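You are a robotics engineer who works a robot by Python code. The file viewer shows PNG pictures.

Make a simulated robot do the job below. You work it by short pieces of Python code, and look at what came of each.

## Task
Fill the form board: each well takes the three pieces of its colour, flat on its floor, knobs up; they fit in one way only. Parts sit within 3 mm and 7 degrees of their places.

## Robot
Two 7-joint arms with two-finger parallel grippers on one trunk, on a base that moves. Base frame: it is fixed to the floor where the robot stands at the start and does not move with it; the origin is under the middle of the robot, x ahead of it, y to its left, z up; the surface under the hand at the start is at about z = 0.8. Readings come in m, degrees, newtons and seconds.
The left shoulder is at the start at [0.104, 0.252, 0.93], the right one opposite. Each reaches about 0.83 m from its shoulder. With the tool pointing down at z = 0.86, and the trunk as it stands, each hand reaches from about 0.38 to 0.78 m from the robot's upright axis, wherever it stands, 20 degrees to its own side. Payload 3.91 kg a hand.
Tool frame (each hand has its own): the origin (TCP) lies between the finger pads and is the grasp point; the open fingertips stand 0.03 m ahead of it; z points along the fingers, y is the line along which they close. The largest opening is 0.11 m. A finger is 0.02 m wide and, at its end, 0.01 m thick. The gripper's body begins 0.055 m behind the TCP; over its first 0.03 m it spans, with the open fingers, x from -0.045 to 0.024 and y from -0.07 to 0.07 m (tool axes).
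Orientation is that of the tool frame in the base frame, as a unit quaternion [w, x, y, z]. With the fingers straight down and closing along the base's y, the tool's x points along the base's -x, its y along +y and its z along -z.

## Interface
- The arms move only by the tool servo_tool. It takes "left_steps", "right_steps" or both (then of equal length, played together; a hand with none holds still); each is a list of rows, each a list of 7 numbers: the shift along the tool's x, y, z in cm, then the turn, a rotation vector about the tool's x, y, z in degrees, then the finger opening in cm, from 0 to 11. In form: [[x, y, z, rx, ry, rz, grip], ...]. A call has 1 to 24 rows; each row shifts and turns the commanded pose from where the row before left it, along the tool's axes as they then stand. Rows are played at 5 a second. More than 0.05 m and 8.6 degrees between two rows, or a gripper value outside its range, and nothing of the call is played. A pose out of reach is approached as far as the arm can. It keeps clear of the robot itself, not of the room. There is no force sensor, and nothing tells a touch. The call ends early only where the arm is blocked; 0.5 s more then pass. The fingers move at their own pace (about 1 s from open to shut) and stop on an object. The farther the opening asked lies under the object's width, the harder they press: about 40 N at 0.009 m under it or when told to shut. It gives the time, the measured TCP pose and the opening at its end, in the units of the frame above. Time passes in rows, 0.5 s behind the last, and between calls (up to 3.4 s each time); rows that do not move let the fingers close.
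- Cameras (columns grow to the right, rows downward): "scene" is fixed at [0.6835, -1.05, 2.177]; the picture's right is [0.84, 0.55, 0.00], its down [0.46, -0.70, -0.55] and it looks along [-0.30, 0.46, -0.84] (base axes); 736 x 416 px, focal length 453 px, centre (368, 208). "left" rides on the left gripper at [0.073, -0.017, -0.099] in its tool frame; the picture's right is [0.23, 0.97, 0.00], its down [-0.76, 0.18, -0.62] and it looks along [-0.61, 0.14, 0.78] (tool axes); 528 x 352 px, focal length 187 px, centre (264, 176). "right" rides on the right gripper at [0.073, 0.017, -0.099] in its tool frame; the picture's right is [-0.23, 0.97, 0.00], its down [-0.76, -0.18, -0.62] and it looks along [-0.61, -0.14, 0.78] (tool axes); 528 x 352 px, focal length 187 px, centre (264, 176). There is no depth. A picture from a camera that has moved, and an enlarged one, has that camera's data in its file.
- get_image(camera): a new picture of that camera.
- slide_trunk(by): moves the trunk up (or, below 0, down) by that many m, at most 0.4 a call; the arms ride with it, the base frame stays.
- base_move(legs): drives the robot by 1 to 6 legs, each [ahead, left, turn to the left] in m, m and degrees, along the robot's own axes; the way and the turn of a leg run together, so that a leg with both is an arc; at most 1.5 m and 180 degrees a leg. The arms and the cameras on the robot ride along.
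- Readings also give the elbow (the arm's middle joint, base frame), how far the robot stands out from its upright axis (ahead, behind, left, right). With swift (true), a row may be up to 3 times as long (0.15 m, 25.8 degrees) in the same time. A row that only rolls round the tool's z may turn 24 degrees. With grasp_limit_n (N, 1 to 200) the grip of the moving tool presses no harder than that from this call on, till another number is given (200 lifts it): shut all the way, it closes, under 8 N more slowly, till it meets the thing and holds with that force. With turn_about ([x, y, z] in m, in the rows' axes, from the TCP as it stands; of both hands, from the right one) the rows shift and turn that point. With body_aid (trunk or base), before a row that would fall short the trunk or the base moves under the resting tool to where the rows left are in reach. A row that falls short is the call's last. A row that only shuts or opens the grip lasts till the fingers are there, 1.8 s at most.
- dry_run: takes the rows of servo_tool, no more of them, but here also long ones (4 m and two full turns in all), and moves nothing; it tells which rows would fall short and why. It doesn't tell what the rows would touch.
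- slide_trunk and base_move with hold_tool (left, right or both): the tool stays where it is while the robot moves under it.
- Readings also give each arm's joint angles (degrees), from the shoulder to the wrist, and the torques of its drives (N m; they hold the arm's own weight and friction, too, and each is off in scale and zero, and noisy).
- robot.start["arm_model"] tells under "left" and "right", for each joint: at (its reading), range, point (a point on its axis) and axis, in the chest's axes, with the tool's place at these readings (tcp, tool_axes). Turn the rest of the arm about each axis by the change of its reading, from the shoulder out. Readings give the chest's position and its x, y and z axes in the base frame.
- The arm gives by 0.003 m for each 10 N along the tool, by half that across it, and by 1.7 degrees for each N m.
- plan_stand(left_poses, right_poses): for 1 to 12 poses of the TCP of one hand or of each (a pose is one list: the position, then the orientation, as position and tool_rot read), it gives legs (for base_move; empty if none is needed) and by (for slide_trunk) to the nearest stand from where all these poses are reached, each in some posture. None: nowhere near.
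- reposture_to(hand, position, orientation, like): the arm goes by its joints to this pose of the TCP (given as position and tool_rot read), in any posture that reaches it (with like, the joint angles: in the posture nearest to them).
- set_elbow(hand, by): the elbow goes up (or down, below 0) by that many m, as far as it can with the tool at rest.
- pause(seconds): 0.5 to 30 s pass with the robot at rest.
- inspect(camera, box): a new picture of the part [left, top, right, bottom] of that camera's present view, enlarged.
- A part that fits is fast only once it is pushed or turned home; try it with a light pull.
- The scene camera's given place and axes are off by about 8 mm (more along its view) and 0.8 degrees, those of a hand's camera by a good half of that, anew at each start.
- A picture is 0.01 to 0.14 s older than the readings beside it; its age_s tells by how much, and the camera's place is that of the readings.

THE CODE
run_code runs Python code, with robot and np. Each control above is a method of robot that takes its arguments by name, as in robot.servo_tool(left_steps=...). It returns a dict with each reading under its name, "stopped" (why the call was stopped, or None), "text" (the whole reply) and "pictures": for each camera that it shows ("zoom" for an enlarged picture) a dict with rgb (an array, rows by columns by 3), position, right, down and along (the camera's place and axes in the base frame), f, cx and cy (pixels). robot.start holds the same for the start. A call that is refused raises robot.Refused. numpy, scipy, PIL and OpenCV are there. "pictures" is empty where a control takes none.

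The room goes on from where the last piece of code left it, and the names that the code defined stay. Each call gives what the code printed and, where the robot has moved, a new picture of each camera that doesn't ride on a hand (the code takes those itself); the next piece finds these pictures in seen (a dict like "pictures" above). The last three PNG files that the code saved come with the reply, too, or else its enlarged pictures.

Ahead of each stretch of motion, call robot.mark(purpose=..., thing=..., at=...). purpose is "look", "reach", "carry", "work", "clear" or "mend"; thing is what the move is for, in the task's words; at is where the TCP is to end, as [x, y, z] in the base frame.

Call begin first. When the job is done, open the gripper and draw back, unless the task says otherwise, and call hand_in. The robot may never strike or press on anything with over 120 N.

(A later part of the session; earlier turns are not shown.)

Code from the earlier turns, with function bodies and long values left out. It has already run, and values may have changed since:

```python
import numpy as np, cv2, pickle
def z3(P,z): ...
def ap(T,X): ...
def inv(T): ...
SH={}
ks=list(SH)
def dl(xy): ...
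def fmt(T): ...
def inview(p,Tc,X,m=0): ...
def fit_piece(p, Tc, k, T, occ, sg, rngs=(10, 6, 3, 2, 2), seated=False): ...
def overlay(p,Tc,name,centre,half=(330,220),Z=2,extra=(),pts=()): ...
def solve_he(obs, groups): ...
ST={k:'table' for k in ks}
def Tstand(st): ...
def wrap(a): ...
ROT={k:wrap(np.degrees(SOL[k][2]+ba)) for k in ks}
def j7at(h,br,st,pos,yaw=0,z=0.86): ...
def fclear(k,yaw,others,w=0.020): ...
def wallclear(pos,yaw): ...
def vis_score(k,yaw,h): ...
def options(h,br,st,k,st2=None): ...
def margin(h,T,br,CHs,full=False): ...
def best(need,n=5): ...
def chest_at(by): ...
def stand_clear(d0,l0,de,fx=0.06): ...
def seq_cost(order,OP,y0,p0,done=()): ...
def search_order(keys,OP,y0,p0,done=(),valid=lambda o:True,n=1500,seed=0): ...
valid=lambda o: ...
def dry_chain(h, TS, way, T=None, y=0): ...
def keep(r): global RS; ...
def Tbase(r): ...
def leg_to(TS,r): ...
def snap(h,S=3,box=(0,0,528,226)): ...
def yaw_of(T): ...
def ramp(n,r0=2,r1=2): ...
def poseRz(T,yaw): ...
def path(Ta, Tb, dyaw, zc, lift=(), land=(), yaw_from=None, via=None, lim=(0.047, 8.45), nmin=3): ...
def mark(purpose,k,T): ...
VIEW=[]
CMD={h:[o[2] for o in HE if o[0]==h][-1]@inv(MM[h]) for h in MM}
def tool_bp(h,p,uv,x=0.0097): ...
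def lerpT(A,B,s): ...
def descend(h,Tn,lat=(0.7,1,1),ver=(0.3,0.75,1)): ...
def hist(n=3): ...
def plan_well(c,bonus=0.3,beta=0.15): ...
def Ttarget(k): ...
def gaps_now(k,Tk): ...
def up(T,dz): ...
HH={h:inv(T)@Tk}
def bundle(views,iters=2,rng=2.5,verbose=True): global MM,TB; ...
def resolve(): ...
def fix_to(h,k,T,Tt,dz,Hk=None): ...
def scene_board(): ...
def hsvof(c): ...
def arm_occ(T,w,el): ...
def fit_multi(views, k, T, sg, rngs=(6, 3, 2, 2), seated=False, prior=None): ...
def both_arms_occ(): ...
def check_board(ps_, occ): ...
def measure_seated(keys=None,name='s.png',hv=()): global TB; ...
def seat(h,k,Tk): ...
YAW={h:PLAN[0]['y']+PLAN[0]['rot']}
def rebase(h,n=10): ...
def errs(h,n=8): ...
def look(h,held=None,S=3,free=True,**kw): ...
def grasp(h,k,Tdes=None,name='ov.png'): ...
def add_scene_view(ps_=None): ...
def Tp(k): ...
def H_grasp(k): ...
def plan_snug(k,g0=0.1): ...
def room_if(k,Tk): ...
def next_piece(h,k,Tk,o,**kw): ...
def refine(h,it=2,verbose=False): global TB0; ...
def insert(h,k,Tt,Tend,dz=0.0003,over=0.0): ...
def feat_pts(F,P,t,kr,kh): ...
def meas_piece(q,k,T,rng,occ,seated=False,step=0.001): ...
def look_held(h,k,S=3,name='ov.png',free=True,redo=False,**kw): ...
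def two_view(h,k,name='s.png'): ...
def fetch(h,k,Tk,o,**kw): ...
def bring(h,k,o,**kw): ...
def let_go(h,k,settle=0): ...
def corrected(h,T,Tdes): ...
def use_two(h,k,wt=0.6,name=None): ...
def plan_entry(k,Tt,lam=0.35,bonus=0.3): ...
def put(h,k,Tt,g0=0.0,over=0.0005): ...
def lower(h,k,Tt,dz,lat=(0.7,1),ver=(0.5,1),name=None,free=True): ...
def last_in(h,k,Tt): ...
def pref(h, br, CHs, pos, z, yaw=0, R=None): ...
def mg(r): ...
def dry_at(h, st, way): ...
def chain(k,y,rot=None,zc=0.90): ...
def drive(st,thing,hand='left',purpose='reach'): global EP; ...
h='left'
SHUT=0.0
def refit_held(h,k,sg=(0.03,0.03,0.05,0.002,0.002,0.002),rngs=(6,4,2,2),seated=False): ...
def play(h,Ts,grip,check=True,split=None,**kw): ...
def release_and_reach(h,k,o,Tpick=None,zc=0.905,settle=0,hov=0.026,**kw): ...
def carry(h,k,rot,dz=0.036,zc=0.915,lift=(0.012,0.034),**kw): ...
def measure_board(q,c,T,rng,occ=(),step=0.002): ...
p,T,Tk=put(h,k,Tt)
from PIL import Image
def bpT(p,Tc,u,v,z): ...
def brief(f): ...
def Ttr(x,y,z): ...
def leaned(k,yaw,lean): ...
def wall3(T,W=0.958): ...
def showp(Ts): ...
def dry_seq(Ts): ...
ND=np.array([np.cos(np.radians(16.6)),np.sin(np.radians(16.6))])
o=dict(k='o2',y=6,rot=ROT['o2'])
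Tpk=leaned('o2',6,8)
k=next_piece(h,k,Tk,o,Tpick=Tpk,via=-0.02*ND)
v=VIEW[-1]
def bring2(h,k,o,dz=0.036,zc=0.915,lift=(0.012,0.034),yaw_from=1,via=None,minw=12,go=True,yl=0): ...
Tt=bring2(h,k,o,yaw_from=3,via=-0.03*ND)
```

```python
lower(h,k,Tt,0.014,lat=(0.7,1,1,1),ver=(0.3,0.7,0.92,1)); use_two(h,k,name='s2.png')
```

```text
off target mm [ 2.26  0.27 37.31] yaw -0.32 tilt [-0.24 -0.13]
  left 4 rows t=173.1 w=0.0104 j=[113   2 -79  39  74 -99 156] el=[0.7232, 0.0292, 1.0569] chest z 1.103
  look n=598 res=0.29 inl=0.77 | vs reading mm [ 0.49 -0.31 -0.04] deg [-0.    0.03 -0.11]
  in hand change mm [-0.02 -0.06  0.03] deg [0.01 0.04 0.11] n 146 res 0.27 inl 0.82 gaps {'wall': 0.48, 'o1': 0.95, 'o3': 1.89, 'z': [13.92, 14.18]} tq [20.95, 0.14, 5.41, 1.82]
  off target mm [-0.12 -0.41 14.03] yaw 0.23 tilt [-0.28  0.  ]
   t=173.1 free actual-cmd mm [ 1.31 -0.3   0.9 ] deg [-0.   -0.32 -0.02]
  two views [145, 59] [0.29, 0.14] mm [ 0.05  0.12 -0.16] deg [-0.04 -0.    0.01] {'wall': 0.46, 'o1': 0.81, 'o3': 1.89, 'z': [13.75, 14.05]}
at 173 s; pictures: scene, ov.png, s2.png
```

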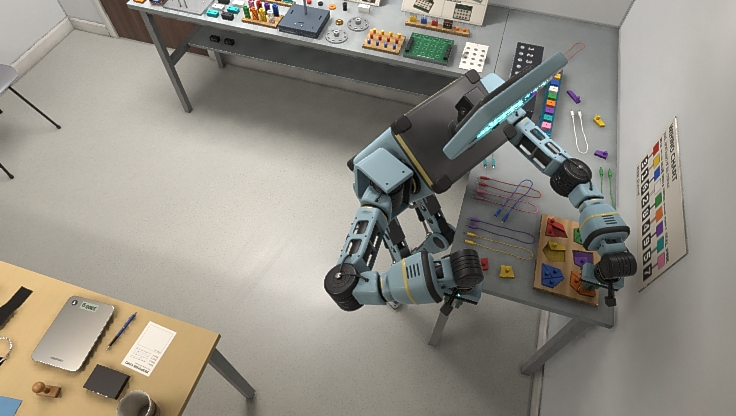

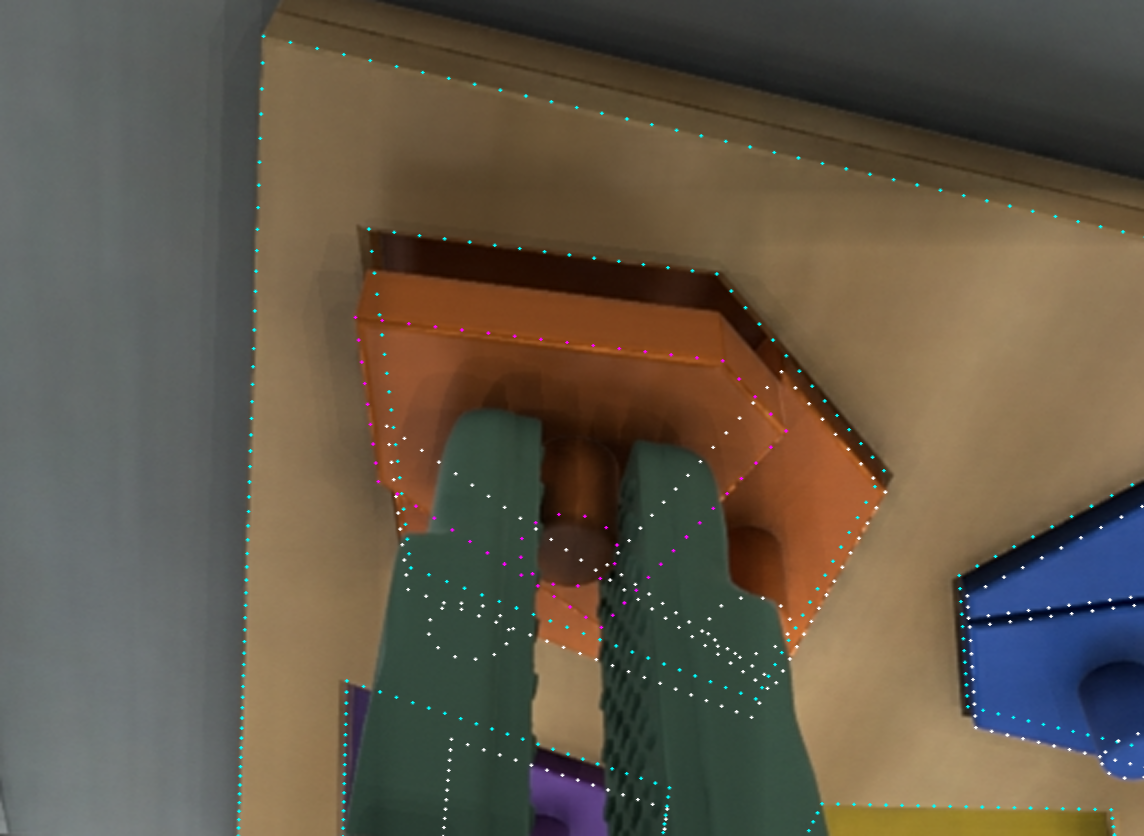

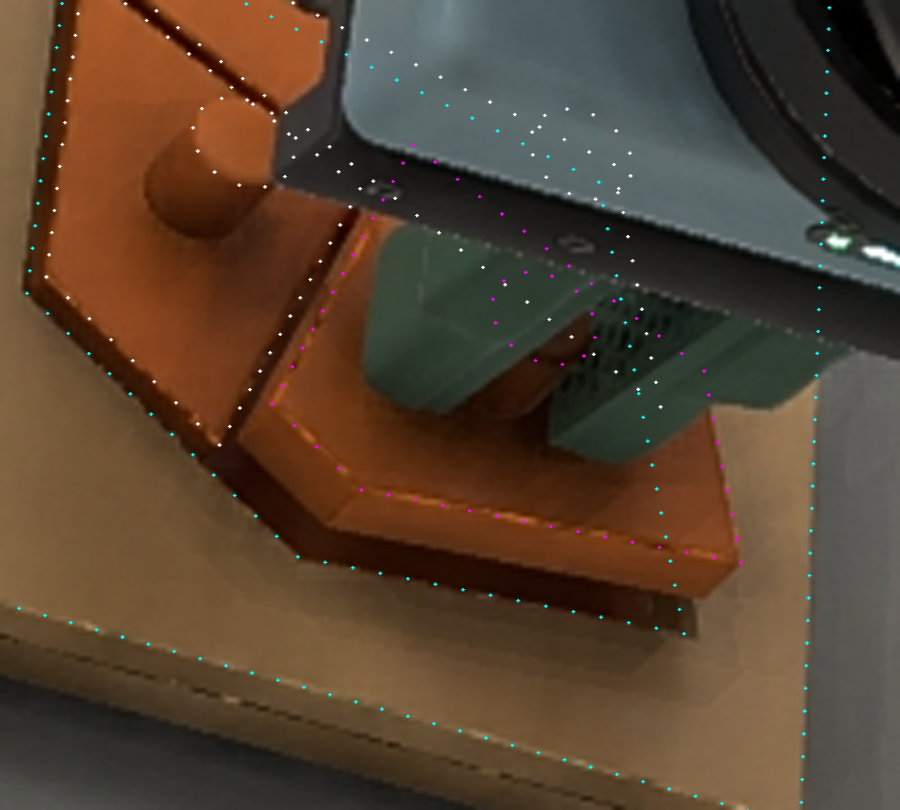

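```python
p,T,Tk=last_in(h,k,Tt)
```

```text
off target mm [-0.19 -0.39 13.94] yaw 0.23 tilt [-0.3 -0. ]
  left 3 rows t=174.1 w=0.0104 j=[113   2 -79  39  74 -98 156] el=[0.7225, 0.0312, 1.0563] chest z 1.103
  look n=549 res=0.26 inl=0.77 | vs reading mm [ 0.56  0.09 -0.74] deg [-0.04  0.05 -0.09]
  in hand change mm [ 0.12 -0.02  0.04] deg [-0.    0.01  0.36] n 91 res 0.28 inl 0.82 gaps {'wall': 0.48, 'o1': 0.7, 'o3': 1.67, 'z': [8.5, 8.76]} tq [20.56, 0.27, 5.41, 1.91]
  off target mm [-0.21 -0.28  8.62] yaw 0.61 tilt [-0.27 -0.01]
   t=174.1 touch actual-cmd mm [ 0.9  -0.81  1.47] deg [ 0.01 -0.29  0.23]
  off target mm [-0.21 -0.28  8.62] yaw 0.61 tilt [-0.27 -0.01]
  left 3 rows t=175.0 w=0.0104 j=[112   2 -79  39  73 -97 155] el=[0.723, 0.0322, 1.0529] chest z 1.103
  look n=416 res=0.24 inl=0.83 | vs reading mm [0.94 0.88 0.19] deg [-0.05  0.09 -0.05]
  in hand change mm [-0.01 -0.11  0.02] deg [ 0.01 -0.01 -0.03] n 92 res 0.18 inl 0.97 gaps {'wall': 1.02, 'o1': 0.16, 'o3': 0.86, 'z': [-0.1, 0.15]} tq [21.04, -0.38, 5.51, 1.48]
  off target mm [-0.64  0.51  0.02] yaw -0.63 tilt [-0.27 -0.04]
   t=175.0 touch actual-cmd mm [ 0.   -0.16  0.91] deg [ 0.01 -0.29 -0.01]
at 175 s; pictures: scene, ov.png
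```

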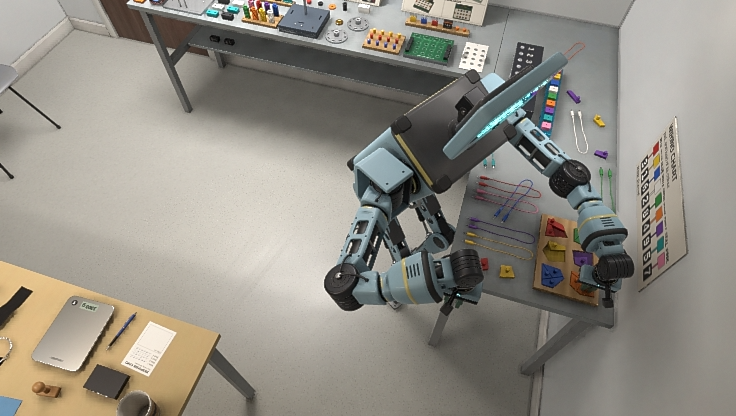

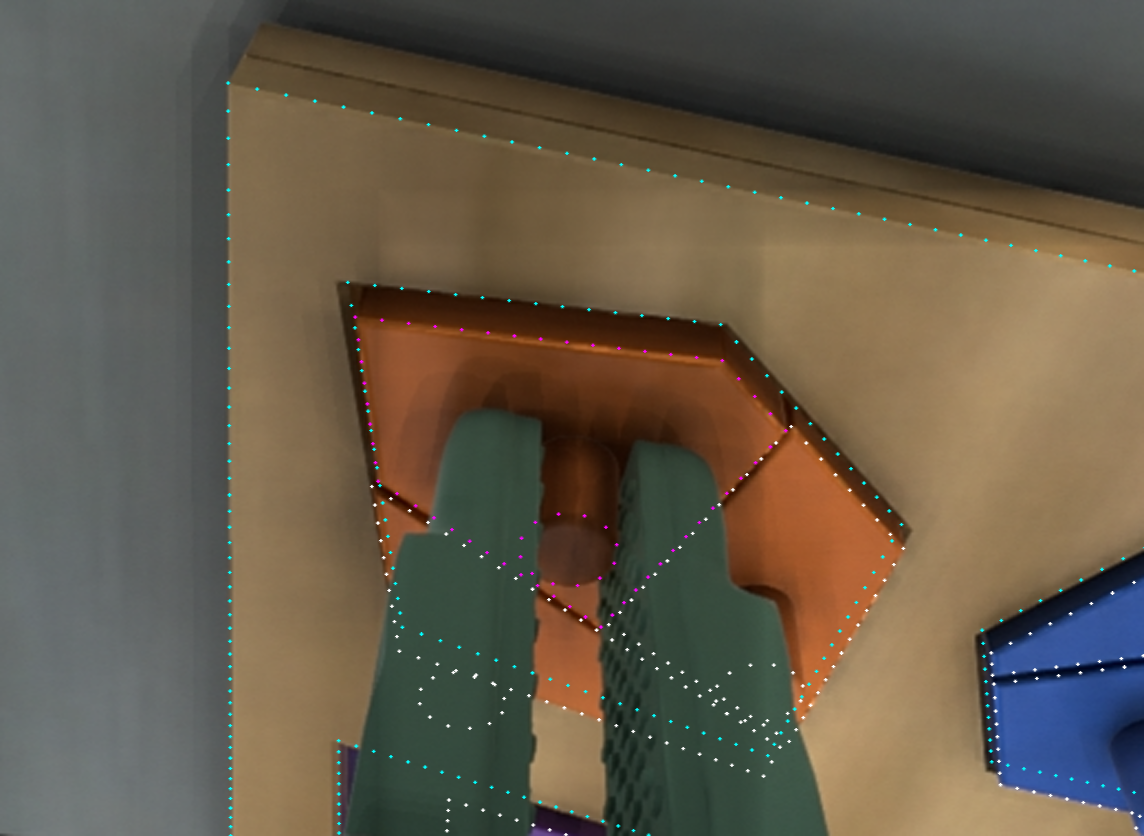

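```python
brief(plan_snug); brief(fclear)
im=np.full((700,1300,3),255,np.uint8)
def px(X): 
    D=np.array([dl(x) for x in X]); return np.c_[(-0.17-D[:,1])*5000+20,(0.90-D[:,0])*3300+20]
def px(X): 
    D=np.array([dl(x) for x in X]); return np.c_[(-0.17-D[:,1])*3300+20,(0.90-D[:,0])*3300+20]
import io,contextlib
for kk in ks:
    if kk[0] in 'ypr':
        with contextlib.redirect_stdout(io.StringIO()):
            T_=Tp(kk) if ST[kk]=='seated' else Ttarget(kk)
        P=ap(T_,z3(SH[kk],0))[:,:2]
        cv2.polylines(im,[px(P).astype(np.int32)],True,(0,0,0) if ST[kk]=='seated' else (255,0,0),1)
        c=px(T_[None,:2,3])[0].astype(int); cv2.circle(im,tuple(c),20,(0,0,255),1); cv2.putText(im,kk,tuple(c+[-10,5]),0,0.5,(0,0,0))
Image.fromarray(im[:,:700]).save('lay.png')
```

```text
plan_snug (k, g0=0.1) make_cell make_cell make_cell make_cell make_cell make_cell make_cell make_cell make_cell 
2: 
3: k 0 [] ->c '123' get_iter i build_list0 get_iter for_iter ->i c i + list_append jump_backward end_for ->i ->kk kk get_iter j build_list0 get_iter for_iter ->j ST j [] 'seated' bool(!=) pop_jump_if_true jump_backward j list_append jump_backward end_for ->j ->free np .array build_list0 (1000, 1000, 30.0) list_extend (1) ->sc_ 
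4: kk get_iter j build_map0 get_iter for_iter ->j, j ST j [] 'seated' bool(==) pop_jump_if_false SP j [] jump_forward SOL j [] map_add jump_backward end_for ->j ->base kk get_iter j build_map0 get_iter for_iter ->j, j place j SOL j [] (2) map_add jump_backward end_for ->Ps ->j build_list0 ->ax 
5: itertools .combinations kk 2 (2) get_iter for_iter unpack_sequence ->a, b 
6: a free contains_op pop_jump_if_true b free contains_op pop_jump_if_true jump_backward 
7: ax .append max a, b build_tuple2 b, a build_tuple2 build_tuple2 get_iter i j e build_list0 get_iter for_iter unpack_sequence ->i, j range len Ps, i [] (1) (1) get_iter get_iter for_iter ->e, Ps j [] normals Ps, i [] (1) .T @ np .sum normals Ps, i [] (1) Ps, i [] * 1 (2) - .min 0 (1) e [] i, j e np .linalg .norm Ps, i [] e [] Ps, i [] e 1 + len Ps, i [] (1) % [] - (1) build_tuple5 list_append jump_backward end_for jump_backward end_for ->e ->j ->i <code object <lambda> at 0x7f426a1f6880, file "<string>", line 7> make_function ('key',) (2) 1 4 binary_slice (1) jump_backward 
5: end_for 
8: ax base c free k kk sc_ build_tuple7 <code object gaps at 0x55a65a707440, file "<string>", line 8> make_function set_function_attribute ->gaps 
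15: gaps build_tuple1 <code object f at 0x7f426a59b5d0, file "<string>", line 15> make_function set_function_attribute ->f 
17: minimize f np .zeros 3 len free (1) * (1) 'SLSQP' dict 'ineq' g0 gaps build_tuple2 <code object <lambda> at 0x7f426a1f6a60, file "<string>", line 17> make_function set_function_attribute ('type', 'fun') (2) ('method', 'constraints') (4) .x ->x gaps x (1) unpack_sequence ->po, a ->b 
18: print '  snug' k 'from nominal' np .round po k [] SOL k [] - None 2 binary_slice 1000 * 2 (2) '%.2f deg' wrap np .degrees po k [] 2 [] SOL k [] 2 [] - (1) (1) % 'room left %.2f' b .min (0) % (6) 
19: TB Tz build_list0 po k [] None 2 binary_slice list_extend G 'hs' [] list_append po k [] 2 [] list_append (6) (0) @ return_value 
None: 
3: ->i reraise 
None: 
3: ->j reraise 
None: 
4: ->j reraise 
None: 
4: ->j reraise 
None: 
7: ->e ->j ->i reraise
fclear (k, yaw, others, w=0.02) 
7: 
8: build_list0 ->c 
9: others get_iter for_iter ->o 
10: TG o [] None 2 binary_slice TG k [] None 2 binary_slice - R2 np .radians yaw (1) (1) @ ->v, c .append float boxd np .abs v (1) (0, 0) 0.0105 w 2 / 0.011 + build_tuple2 (3) (1) 0.006 - (1) jump_backward 
9: end_for 
11: c pop_jump_if_false min c (1) return_value 0.05 return_value
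at 175 s; pictures: lay.png
```

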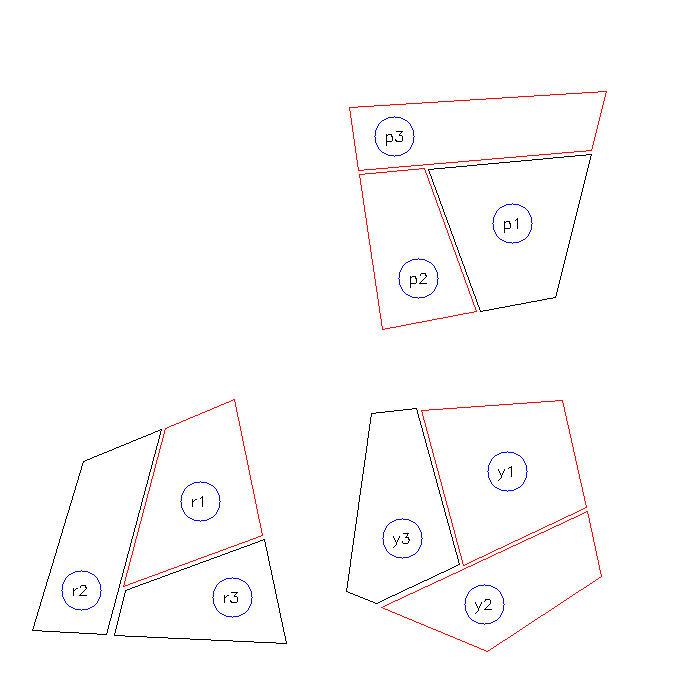

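```python
o=dict(k='y2',y=45,rot=ROT['y2'])
Tpk=leaned('y2',45,0)
Ts=path(CMD[h],up(Tpk,0.026),45-YAW[h],0.905,lift=(0.012,0.03),land=(0.006,),lim=(0.047,8.5),via=-0.015*ND)
showp(Ts); print(wall3(Tpk),YAW[h])
Tput=Ttarget('y2')@inv(inv(Tpk)@Tp('y2'))
print(dry_seq(Ts[1::3]+[Tpk,up(Tpk,0.05),up(Tput,0.05),Tput]))
```

```text
[ 0.852 -0.422] 0.8684 104.9 [35 54 41]
   [ 0.852 -0.422] 0.8864 104.9 [35 54 41]
   [ 0.852 -0.411] 0.8967 103.7 [35 57 43]
   [ 0.85  -0.379] 0.9029 100.7 [34 64 45]
   [ 0.848 -0.335] 0.905 97.6 [35 72 48]
   [ 0.847 -0.291] 0.905 94.6 [35 79 51]
   [ 0.846 -0.248] 0.905 91.6 [34 87 52]
   [ 0.845 -0.204] 0.905 88.6 [34 93 54]
   [ 0.845 -0.161] 0.905 85.5 [ 34 100  55]
   [ 0.845 -0.117] 0.905 82.5 [ 33 106  55]
   [ 0.845 -0.074] 0.905 79.5 [ 32 112  55]
   [ 0.846 -0.03 ] 0.905 76.4 [ 31 117  54]
   [0.847 0.013] 0.905 73.4 [ 30 122  53]
   [0.848 0.057] 0.905 70.4 [ 29 127  52]
   [0.85  0.101] 0.905 67.4 [ 28 131  50]
   [0.852 0.144] 0.905 64.3 [ 26 135  47]
   [0.854 0.188] 0.905 61.3 [ 24 138  44]
   [0.856 0.231] 0.905 58.3 [ 23 141  41]
   [0.859 0.275] 0.905 55.3 [ 21 144  37]
   [0.863 0.318] 0.9024 52.2 [ 19 145  32]
   [0.866 0.362] 0.8928 49.2 [ 16 147  28]
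   [0.869 0.392] 0.8811 46.2 [ 15 149  24]
   [0.87  0.401] 0.8759 45.0 [ 15 150  23]
   [0.87  0.401] 0.8699 45.0 [ 15 150  23]
[ 15 150  23] 105.3428163354996
  plan y2 wall {'y1': 0.73, 'y2': 0.79} between {'y2y1': 0.96, 'y3y1': 1.01, 'y2y3': 1.54}
every row is in reach
at 175 s; pictures: scene
```

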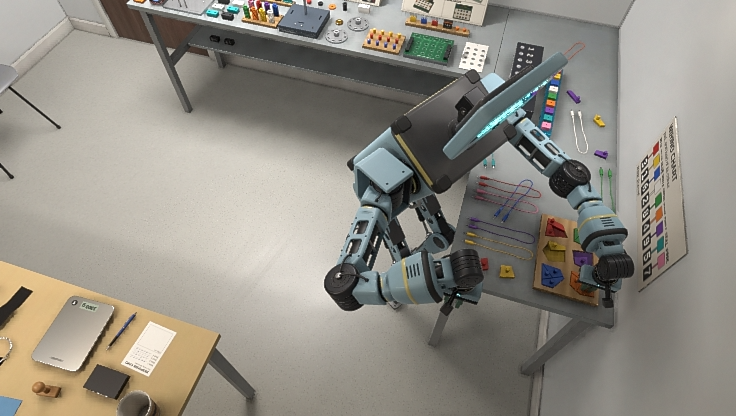

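```python
k=next_piece(h,k,Tk,o,Tpick=Tpk,via=-0.015*ND)
print(k,wall3(VIEW[-1]['T']))
v=VIEW[-1]; overlay(v['p'],v['Cam'],'ov.png',Tp(k)[:3,3],Z=1.5)
```

```text
left 1 rows t=175.6 w=0.0204 j=[112   2 -79  39  73 -97 155] el=[0.723, 0.0322, 1.0529] chest z 1.103
  left 24 rows t=180.8 w=0.0204 j=[ 98  99 -81  56 101 -81  15] el=[0.4691, 0.4577, 1.1023] chest z 1.100
  board shift mm 0.02 -0.01 deg 0.010 n=430
  o2 n=[194] res=[0.26] moved -0.13 -0.25 mm -0.48 deg | from nominal -0.54 0.56 mm -1.12 deg | free fit z [-0.3, -0.25] | {'wall': 0.87, 'o1': -0.04, 'o3': 0.95}
  o1 n=[173] res=[0.28] moved 0.17 -0.18 mm 0.54 deg | from nominal -0.18 -0.43 mm 0.57 deg | free fit z [0.48, 1.08] | {'wall': 0.31, 'o2': -0.52, 'o3': 2.0}
  o3 n=[204] res=[0.27] moved -0.06 -0.26 mm -0.41 deg | from nominal 0.47 0.41 mm -0.31 deg | free fit z [-0.25, 0.18] | {'wall': -0.03, 'o1': 1.85, 'o2': 0.8}
  look n=513 res=0.22 inl=0.92 | vs reading mm [ 0.02  0.64 -0.32] deg [ 0.03 -0.   -0.03]
   t=180.8 free actual-cmd mm [ 1.28  0.78 -0.74] deg [-0.24 -0.25 -0.29]
y2 [ 14 149  22]
at 181 s; pictures: scene, s.png, ov.png
```

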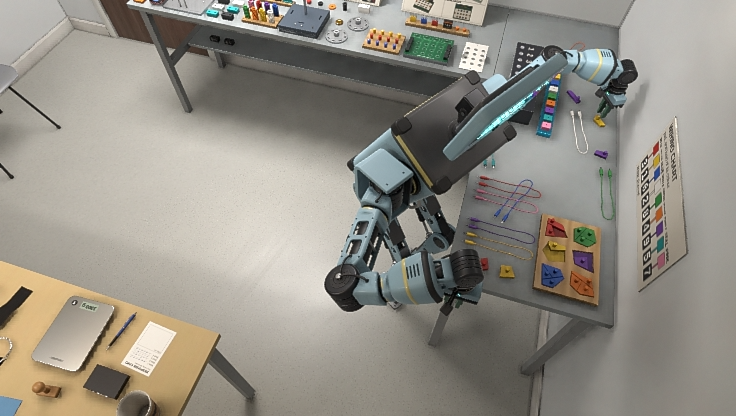

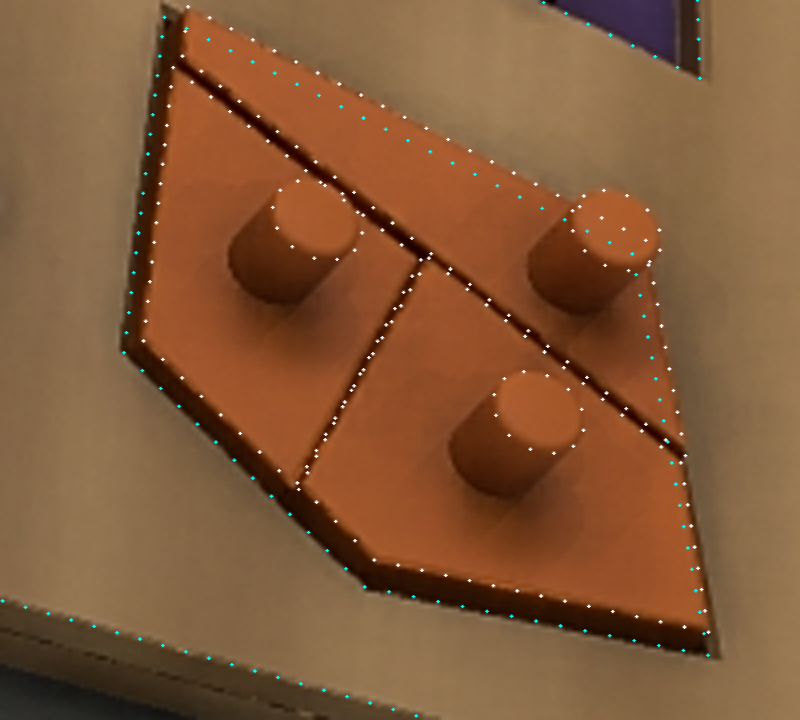

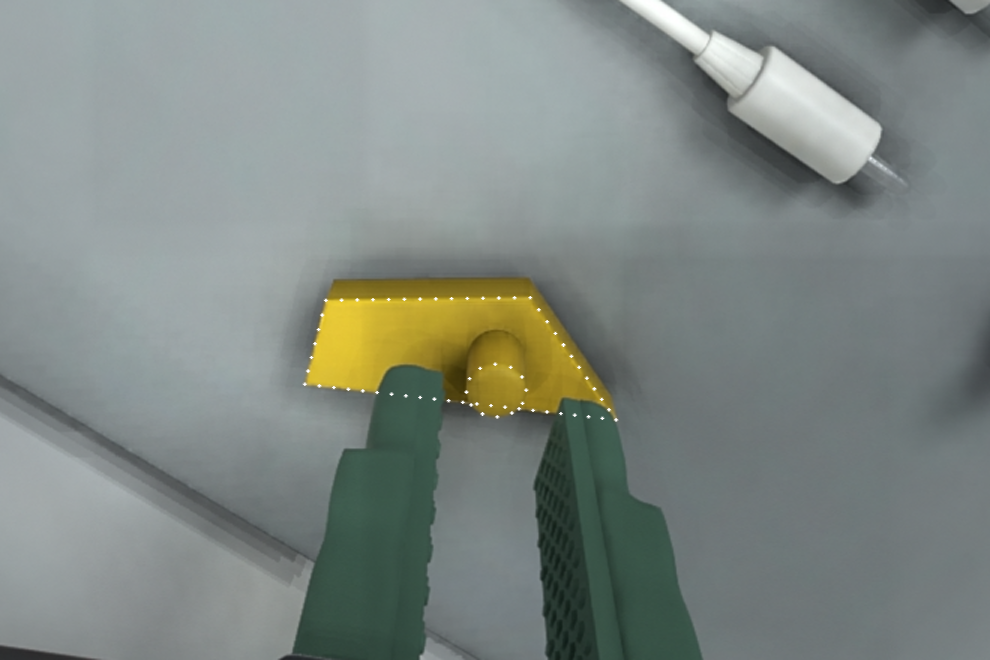

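```python
grasp(h,k,name='gr.png'); refine(h,1); print(wall3(VIEW[-1]['T']), fmt(HH[h]))
Tt=bring2(h,k,o,go=False)
```

```text
piece vs model mm [ 0.03  0.04 -0.13] deg [ 0.   -0.   -0.02] res 0.22 223
  left 4 rows t=182.2 w=0.0105 j=[ 96  98 -85  56 104 -76  15] el=[0.4711, 0.4531, 1.1011] chest z 1.100
  look n=291 res=0.21 inl=0.85 | vs reading mm [-0.24 -0.12  0.54] deg [ 0.03 -0.01 -0.01]
  at grasp mm [ 0.37 -0.72 -0.43] deg [-0.14 -0.25 -0.17] [3.48, 8.45, 6.87] [2.88, 8.35, 7.16]
  gripped: moved mm [ 0.62 -0.56 -0.03] deg [ 0.24 -0.1  -0.17] res 0.34 134 in hand [-0.2127 -0.2308 46.0619]
play {'r': 0.8, 'y': 0.75, 'g': 0.75, 'b': 0.69, 'o': 0.79, 'p': 0.75}
  G {'zt': 798.34, 't': 10.7, 'kr': 5.89, 'kh': 15.54, 'hb': 18.71, 'hf': 11.13, 'ch': 0.73, 'cz': 0.95, 'hs': 11.97}
  in hand [-0.0921 -0.254  46.0709]
[ 15 150  24] mm [-0.09 -0.25 46.07] deg [  69.27 -166.07   -0.17]
  plan y2 wall {'y1': 0.69, 'y2': 0.76} between {'y2y1': 0.93, 'y3y1': 1.0, 'y2y3': 1.57}
  rows 22 wall [ 15 150  23]
   [0.87  0.401] 0.856 45.1 [ 15 150  23]
   [0.87  0.401] 0.878 45.0 [ 15 150  23]
   [0.868 0.391] 0.8986 44.5 [ 18 153  25]
   [0.861 0.359] 0.9109 44.0 [ 25 160  32]
   [0.852 0.317] 0.915 43.6 [ 34 170  40]
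   [0.844 0.275] 0.915 43.1 [ 43 179  49]
   [0.835 0.233] 0.915 42.7 [ 52 189  58]
   [0.826 0.191] 0.915 42.2 [ 61 198  67]
   [0.818 0.149] 0.915 41.7 [ 70 207  75]
   [0.809 0.107] 0.915 41.3 [ 79 217  84]
   [0.8   0.064] 0.915 40.8 [ 88 226  93]
   [0.792 0.022] 0.915 40.4 [ 97 236 101]
   [ 0.783 -0.02 ] 0.915 39.9 [106 245 110]
   [ 0.774 -0.062] 0.915 39.4 [115 255 119]
   [ 0.765 -0.104] 0.915 39.0 [124 264 128]
   [ 0.757 -0.146] 0.915 38.5 [133 274 136]
   [ 0.748 -0.188] 0.915 38.1 [143 283 145]
   [ 0.739 -0.23 ] 0.9136 37.6 [152 292 154]
   [ 0.731 -0.272] 0.9084 37.2 [161 302 163]
   [ 0.725 -0.301] 0.9022 36.7 [167 308 169]
   [ 0.723 -0.311] 0.8994 36.5 [169 311 171]
   [ 0.723 -0.311] 0.8924 36.5 [169 311 171]
at 182 s; pictures: scene, gr.png
```

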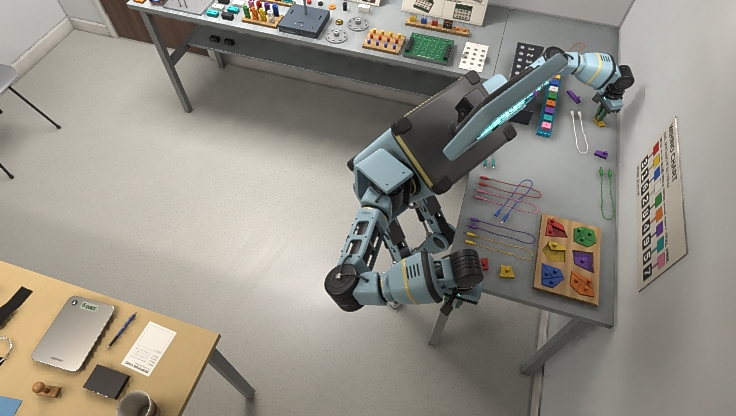

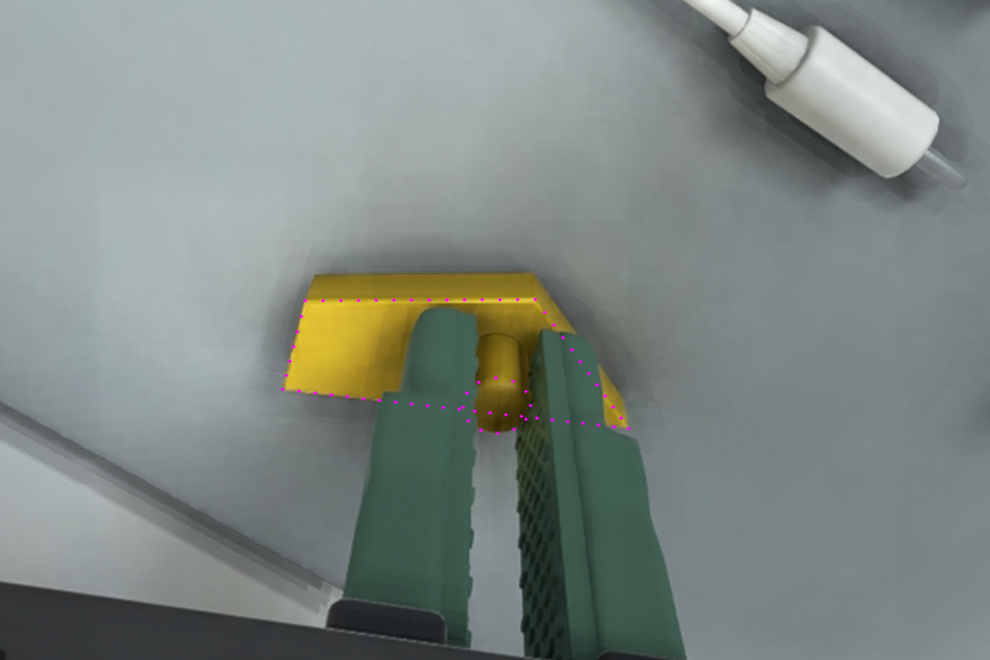

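```python
Tt=bring2(h,k,o)
```

```text
plan y2 wall {'y1': 0.69, 'y2': 0.76} between {'y2y1': 0.93, 'y3y1': 1.0, 'y2y3': 1.57}
  rows 22 wall [ 15 150  23]
  left 22 rows t=187.0 w=0.0105 j=[110  33 -79 106  83 -98 123] el=[0.7284, 0.2097, 1.0421] chest z 1.102
  look n=337 res=0.25 inl=0.77 | vs reading mm [ 0.74 -0.62  0.36] deg [-0.01 -0.   -0.01]
  in hand change mm [-0.02 -0.08  0.01] deg [ 0.04 -0.    0.11] n 134 res 0.17 inl 0.95 gaps {'wall': -1.02, 'y3': 2.79, 'z': [34.63, 34.66]} tq [16.19, 0.6, 9.03, 1.1]
  off target mm [-1.68  0.19 34.65] yaw 0.16 tilt [-0.04  0.01]
   t=187.0 free actual-cmd mm [-1.63  0.32 -1.36] deg [-0.07  0.02  0.06]
at 187 s; pictures: scene, ov.png
```

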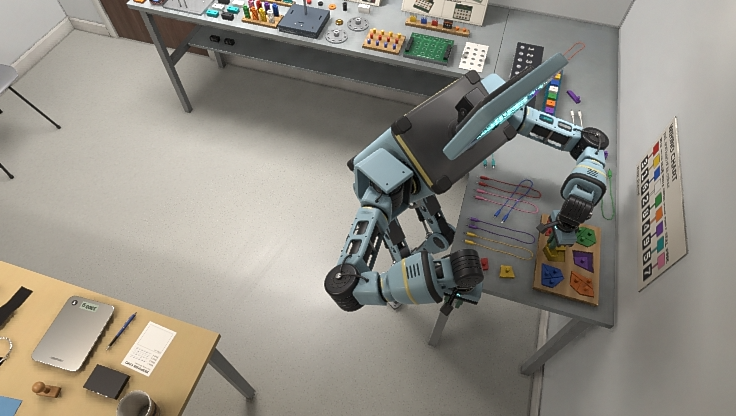

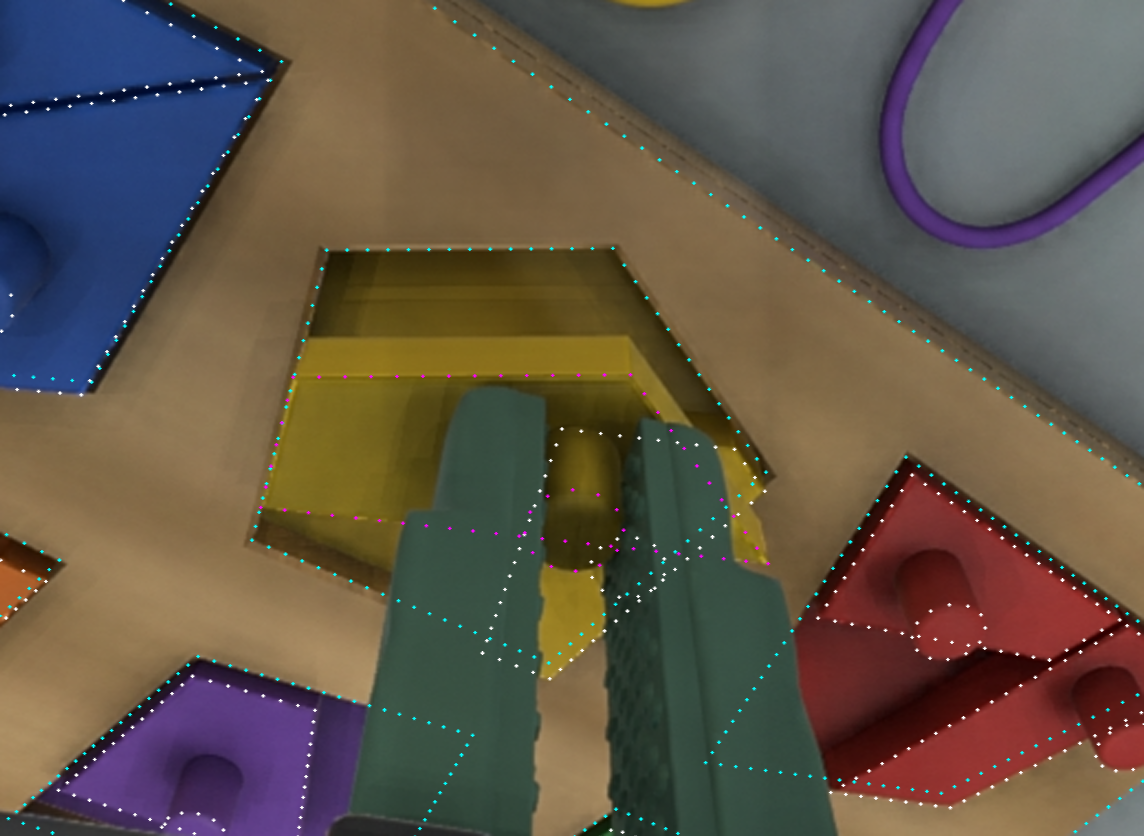

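```python
lower(h,k,Tt,0.014,lat=(0.7,1,1,1),ver=(0.3,0.7,0.92,1)); use_two(h,k,name='s2.png')
```

```text
off target mm [-1.68  0.19 34.65] yaw 0.16 tilt [-0.04  0.01]
  left 4 rows t=188.0 w=0.0105 j=[108  33 -81 106  81 -96 122] el=[0.7227, 0.2107, 1.0338] chest z 1.104
  look n=305 res=0.35 inl=0.70 | vs reading mm [ 0.03 -0.08  0.85] deg [ 0.01  0.03 -0.09]
  in hand change mm [-0.03 -0.06  0.  ] deg [ 0.   -0.    0.05] n 129 res 0.16 inl 0.87 gaps {'wall': 0.09, 'y3': 2.27, 'z': [15.31, 15.36]} tq [16.08, 0.98, 9.03, 1.15]
  off target mm [-0.62 -0.24 15.34] yaw 0.15 tilt [-0.02  0.06]
   t=188.0 free actual-cmd mm [-1.7  -0.05  0.45] deg [-0.05  0.07  0.15]
  two views [129, 128] [0.23, 0.32] mm [ 0.03  0.04 -0.01] deg [0.06 0.01 0.01] {'wall': 0.12, 'y3': 2.23, 'z': [15.28, 15.37]}
at 188 s; pictures: scene, ov.png, s2.png
```

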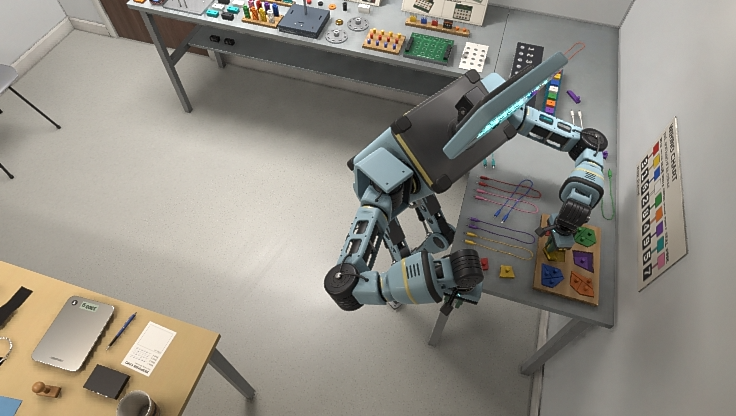

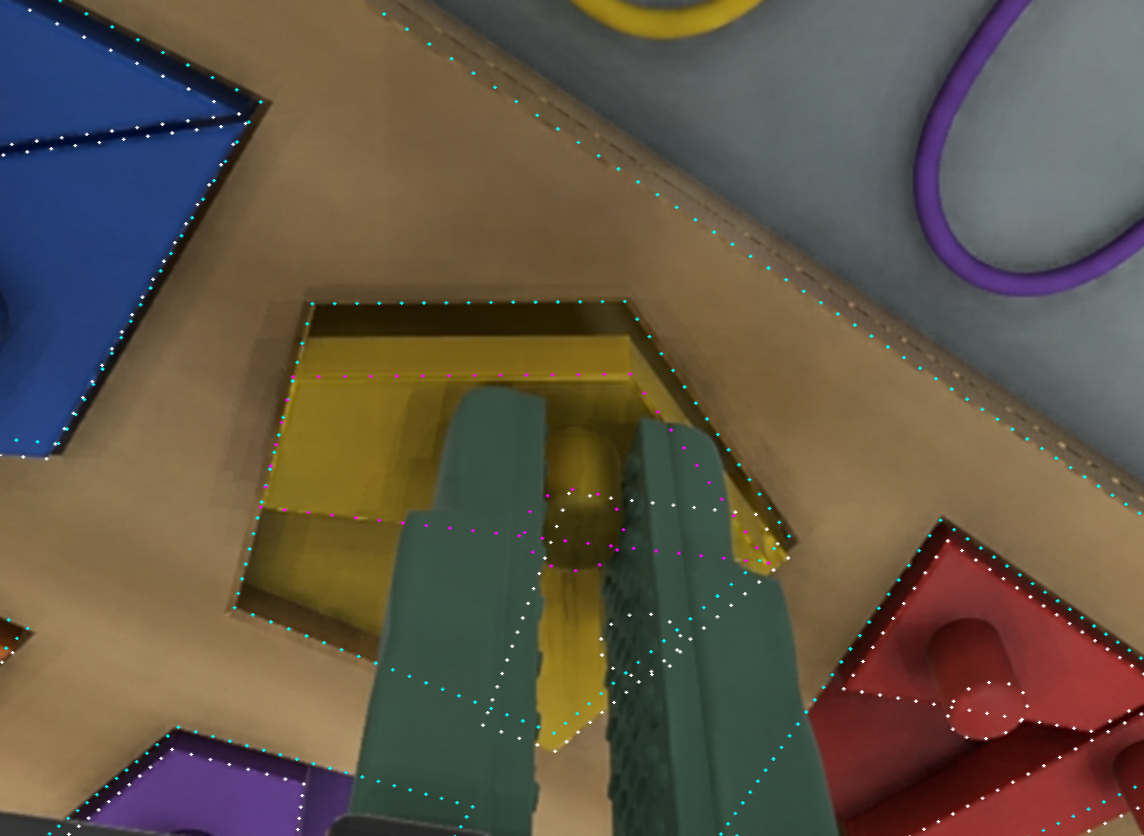

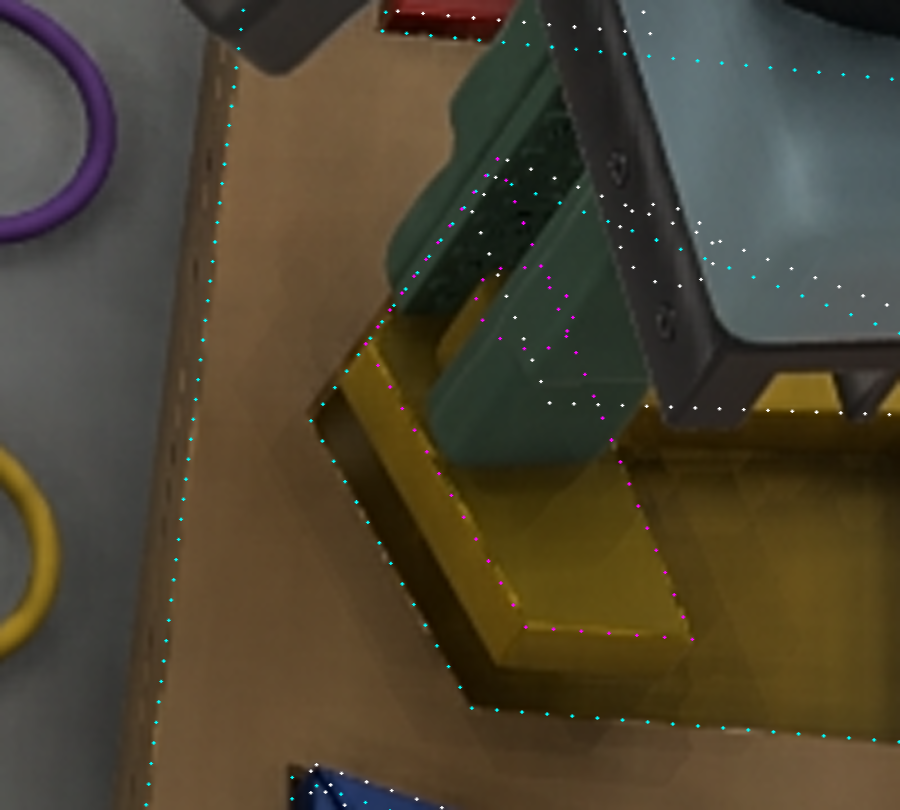

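```python
p,T,Tk=put(h,k,Tt)
```

```text
snug y2 from nominal [-0.84 -0.21] 0.11 deg room left 0.95
  entry gaps {'wall': 0.9, 'y3': 1.3, 'z': [-0.0, -0.0]}
  off target mm [-0.8  -0.46 15.34] yaw 0.08 tilt [0.02 0.06]
  off target mm [ 0.56  0.58 15.34] yaw 0.05 tilt [0.02 0.06]
  left 6 rows t=189.5 w=0.0105 j=[107  33 -81 106  79 -94 121] el=[0.721, 0.2142, 1.0274] chest z 1.104
  look n=255 res=0.45 inl=0.58 | vs reading mm [ 0.46 -0.1   0.46] deg [ 0.04  0.05 -0.04]
  in hand change mm [ 0.28 -0.24  0.02] deg [0. 0. 0.] n 85 res 0.20 inl 0.82 gaps {'wall': -0.04, 'y3': 2.07, 'z': [0.42, 0.43]} tq [15.75, 1.05, 8.68, 1.87]
  off target mm [0.89 0.15 0.43] yaw -0.39 tilt [ 0.01 -0.  ]
   t=189.5 touch actual-cmd mm [-0.66  0.34  0.69] deg [-0.07  0.01 -0.25]
  room ({'y1': 0.98}, {'y2y1': 1.1, 'y3y1': 0.94})
at 189 s; pictures: scene, ov.png
```

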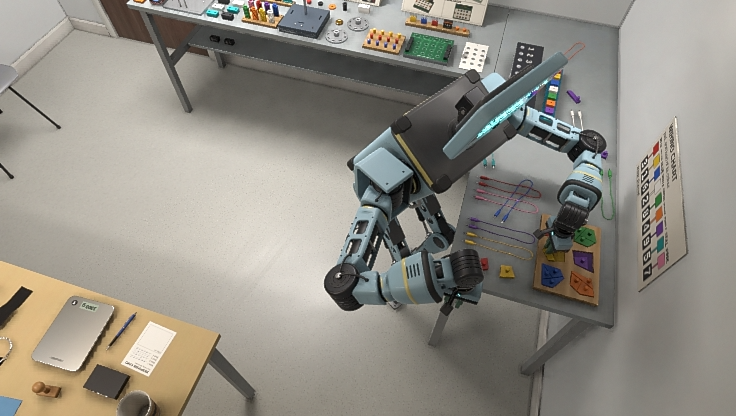

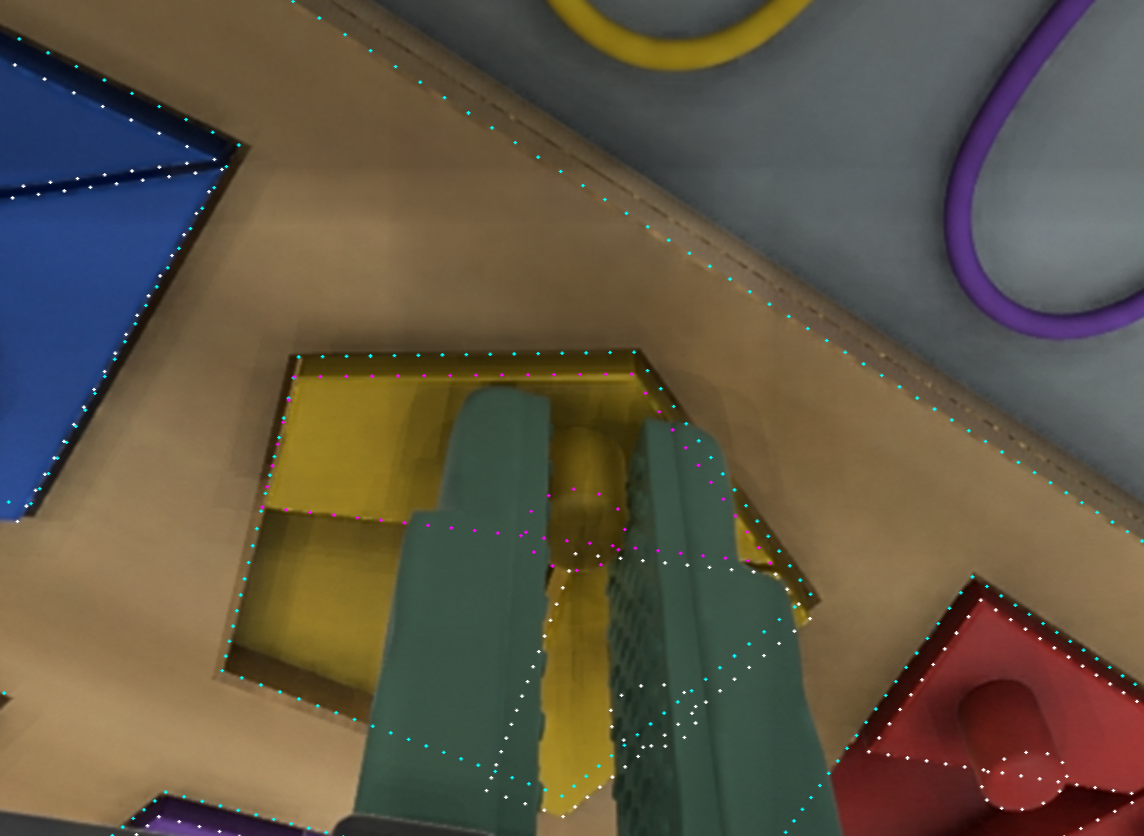

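```python
o=dict(k='p3',y=-98,rot=ROT['p3'])
Tpk=leaned('p3',-98,0)
Ts=path(CMD[h],up(Tpk,0.026),-98-YAW[h],0.905,lift=(0.012,0.03),land=(0.006,),lim=(0.047,8.5))
showp(Ts); print(wall3(Tpk),YAW[h])
Tput=Ttarget('p3')@inv(inv(Tpk)@Tp('p3')); print(wall3(Tput),yaw_of(Tput))
Tc2=path(Tpk,up(Tput,0.036),146.4,0.915,lift=(0.012,0.034),land=(0.007,),yaw_from=1,lim=(0.046,8.55),via=-0.01*ND)
print(len(Tc2),np.array([wall3(t) for t in Tc2]).min(0))
print(dry_seq(Ts[1::3]+[Tpk]+Tc2[1::2]+[Tput]))
z=robot.inspect(camera='scene',box=[500,40,640,170])['pictures']['zoom']
Image.fromarray(z['rgb']).save('w2.png')
```

```text
[ 0.723 -0.311] 0.8681 36.3 [169 311 170]
   [ 0.723 -0.311] 0.8861 36.3 [169 311 170]
   [ 0.724 -0.3  ] 0.8966 33.5 [171 314 170]
   [ 0.726 -0.266] 0.9029 26.4 [176 321 167]
   [ 0.729 -0.221] 0.905 19.2 [181 326 164]
   [ 0.733 -0.176] 0.905 12.1 [175 323 161]
   [ 0.736 -0.131] 0.905 4.9 [164 314 157]
   [ 0.739 -0.086] 0.905 -2.2 [154 304 154]
   [ 0.743 -0.041] 0.905 -9.4 [144 292 151]
   [0.746 0.005] 0.905 -16.5 [136 279 147]
   [0.749 0.05 ] 0.905 -23.7 [129 266 144]
   [0.753 0.095] 0.905 -30.9 [123 251 141]
   [0.756 0.14 ] 0.905 -38.0 [119 236 137]
   [0.759 0.185] 0.905 -45.2 [116 220 134]
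   [0.763 0.23 ] 0.905 -52.3 [114 203 130]
   [0.766 0.275] 0.905 -59.5 [113 187 127]
   [0.769 0.32 ] 0.905 -66.6 [114 171 124]
   [0.773 0.366] 0.905 -73.8 [115 155 120]
   [0.776 0.411] 0.9024 -80.9 [109 139 117]
   [0.779 0.456] 0.8928 -88.1 [105 124 114]
   [0.782 0.487] 0.8812 -95.2 [102 111 111]
   [0.782 0.497] 0.8759 -98.0 [102 107 111]
   [0.782 0.497] 0.8699 -98.0 [102 107 111]
[102 107 111] 35.8322513108825
  plan p3 wall {'p2': 0.76, 'p3': 0.7} between {'p2p1': 1.06, 'p3p1': 1.29, 'p3p2': 1.08}
[ 18 149  28] 48.3729777397526
23 [ 18 107  28]
every row is in reach
at 189 s; pictures: scene, w2.png
```

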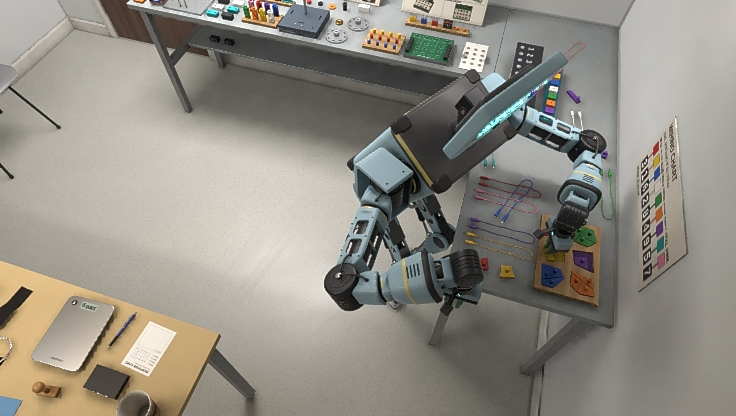

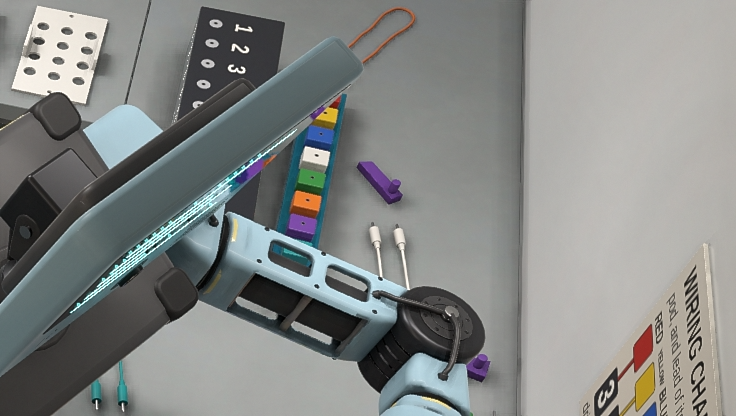

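```python
k=next_piece(h,k,Tk,o,Tpick=Tpk)
v=VIEW[-1]; overlay(v['p'],v['Cam'],'ov.png',Tp(k)[:3,3],Z=1.5)
```

```text
left 1 rows t=190.0 w=0.0203 j=[107  33 -81 106  79 -94 121] el=[0.7201, 0.2112, 1.0305] chest z 1.104
  left 23 rows t=195.2 w=0.0203 j=[ 112  107  -97   48  102  -81 -144] el=[0.4121, 0.4618, 1.1021] chest z 1.106
  board shift mm 0.02 0.00 deg 0.007 n=400
  y2 n=[191] res=[0.2] moved -0.01 0.51 mm -0.18 deg | from nominal -0.42 0.01 mm -0.47 deg | free fit z [-0.44, -0.0] | {'wall': 0.12, 'y3': 1.77}
  y3 n=[165] res=[0.16] moved -0.03 -0.02 mm -0.02 deg | from nominal 0.55 0.62 mm 0.41 deg | free fit z [-0.51, -0.15] | {'wall': 0.1, 'y2': 1.74}
  look n=227 res=0.24 inl=0.85 | vs reading mm [-0.43  0.71  0.41] deg [-0.04 -0.02  0.05]
   t=195.2 free actual-cmd mm [-0.39  1.8  -0.96] deg [-0.31 -0.03 -0.26]
at 195 s; pictures: scene, s.png, ov.png
```

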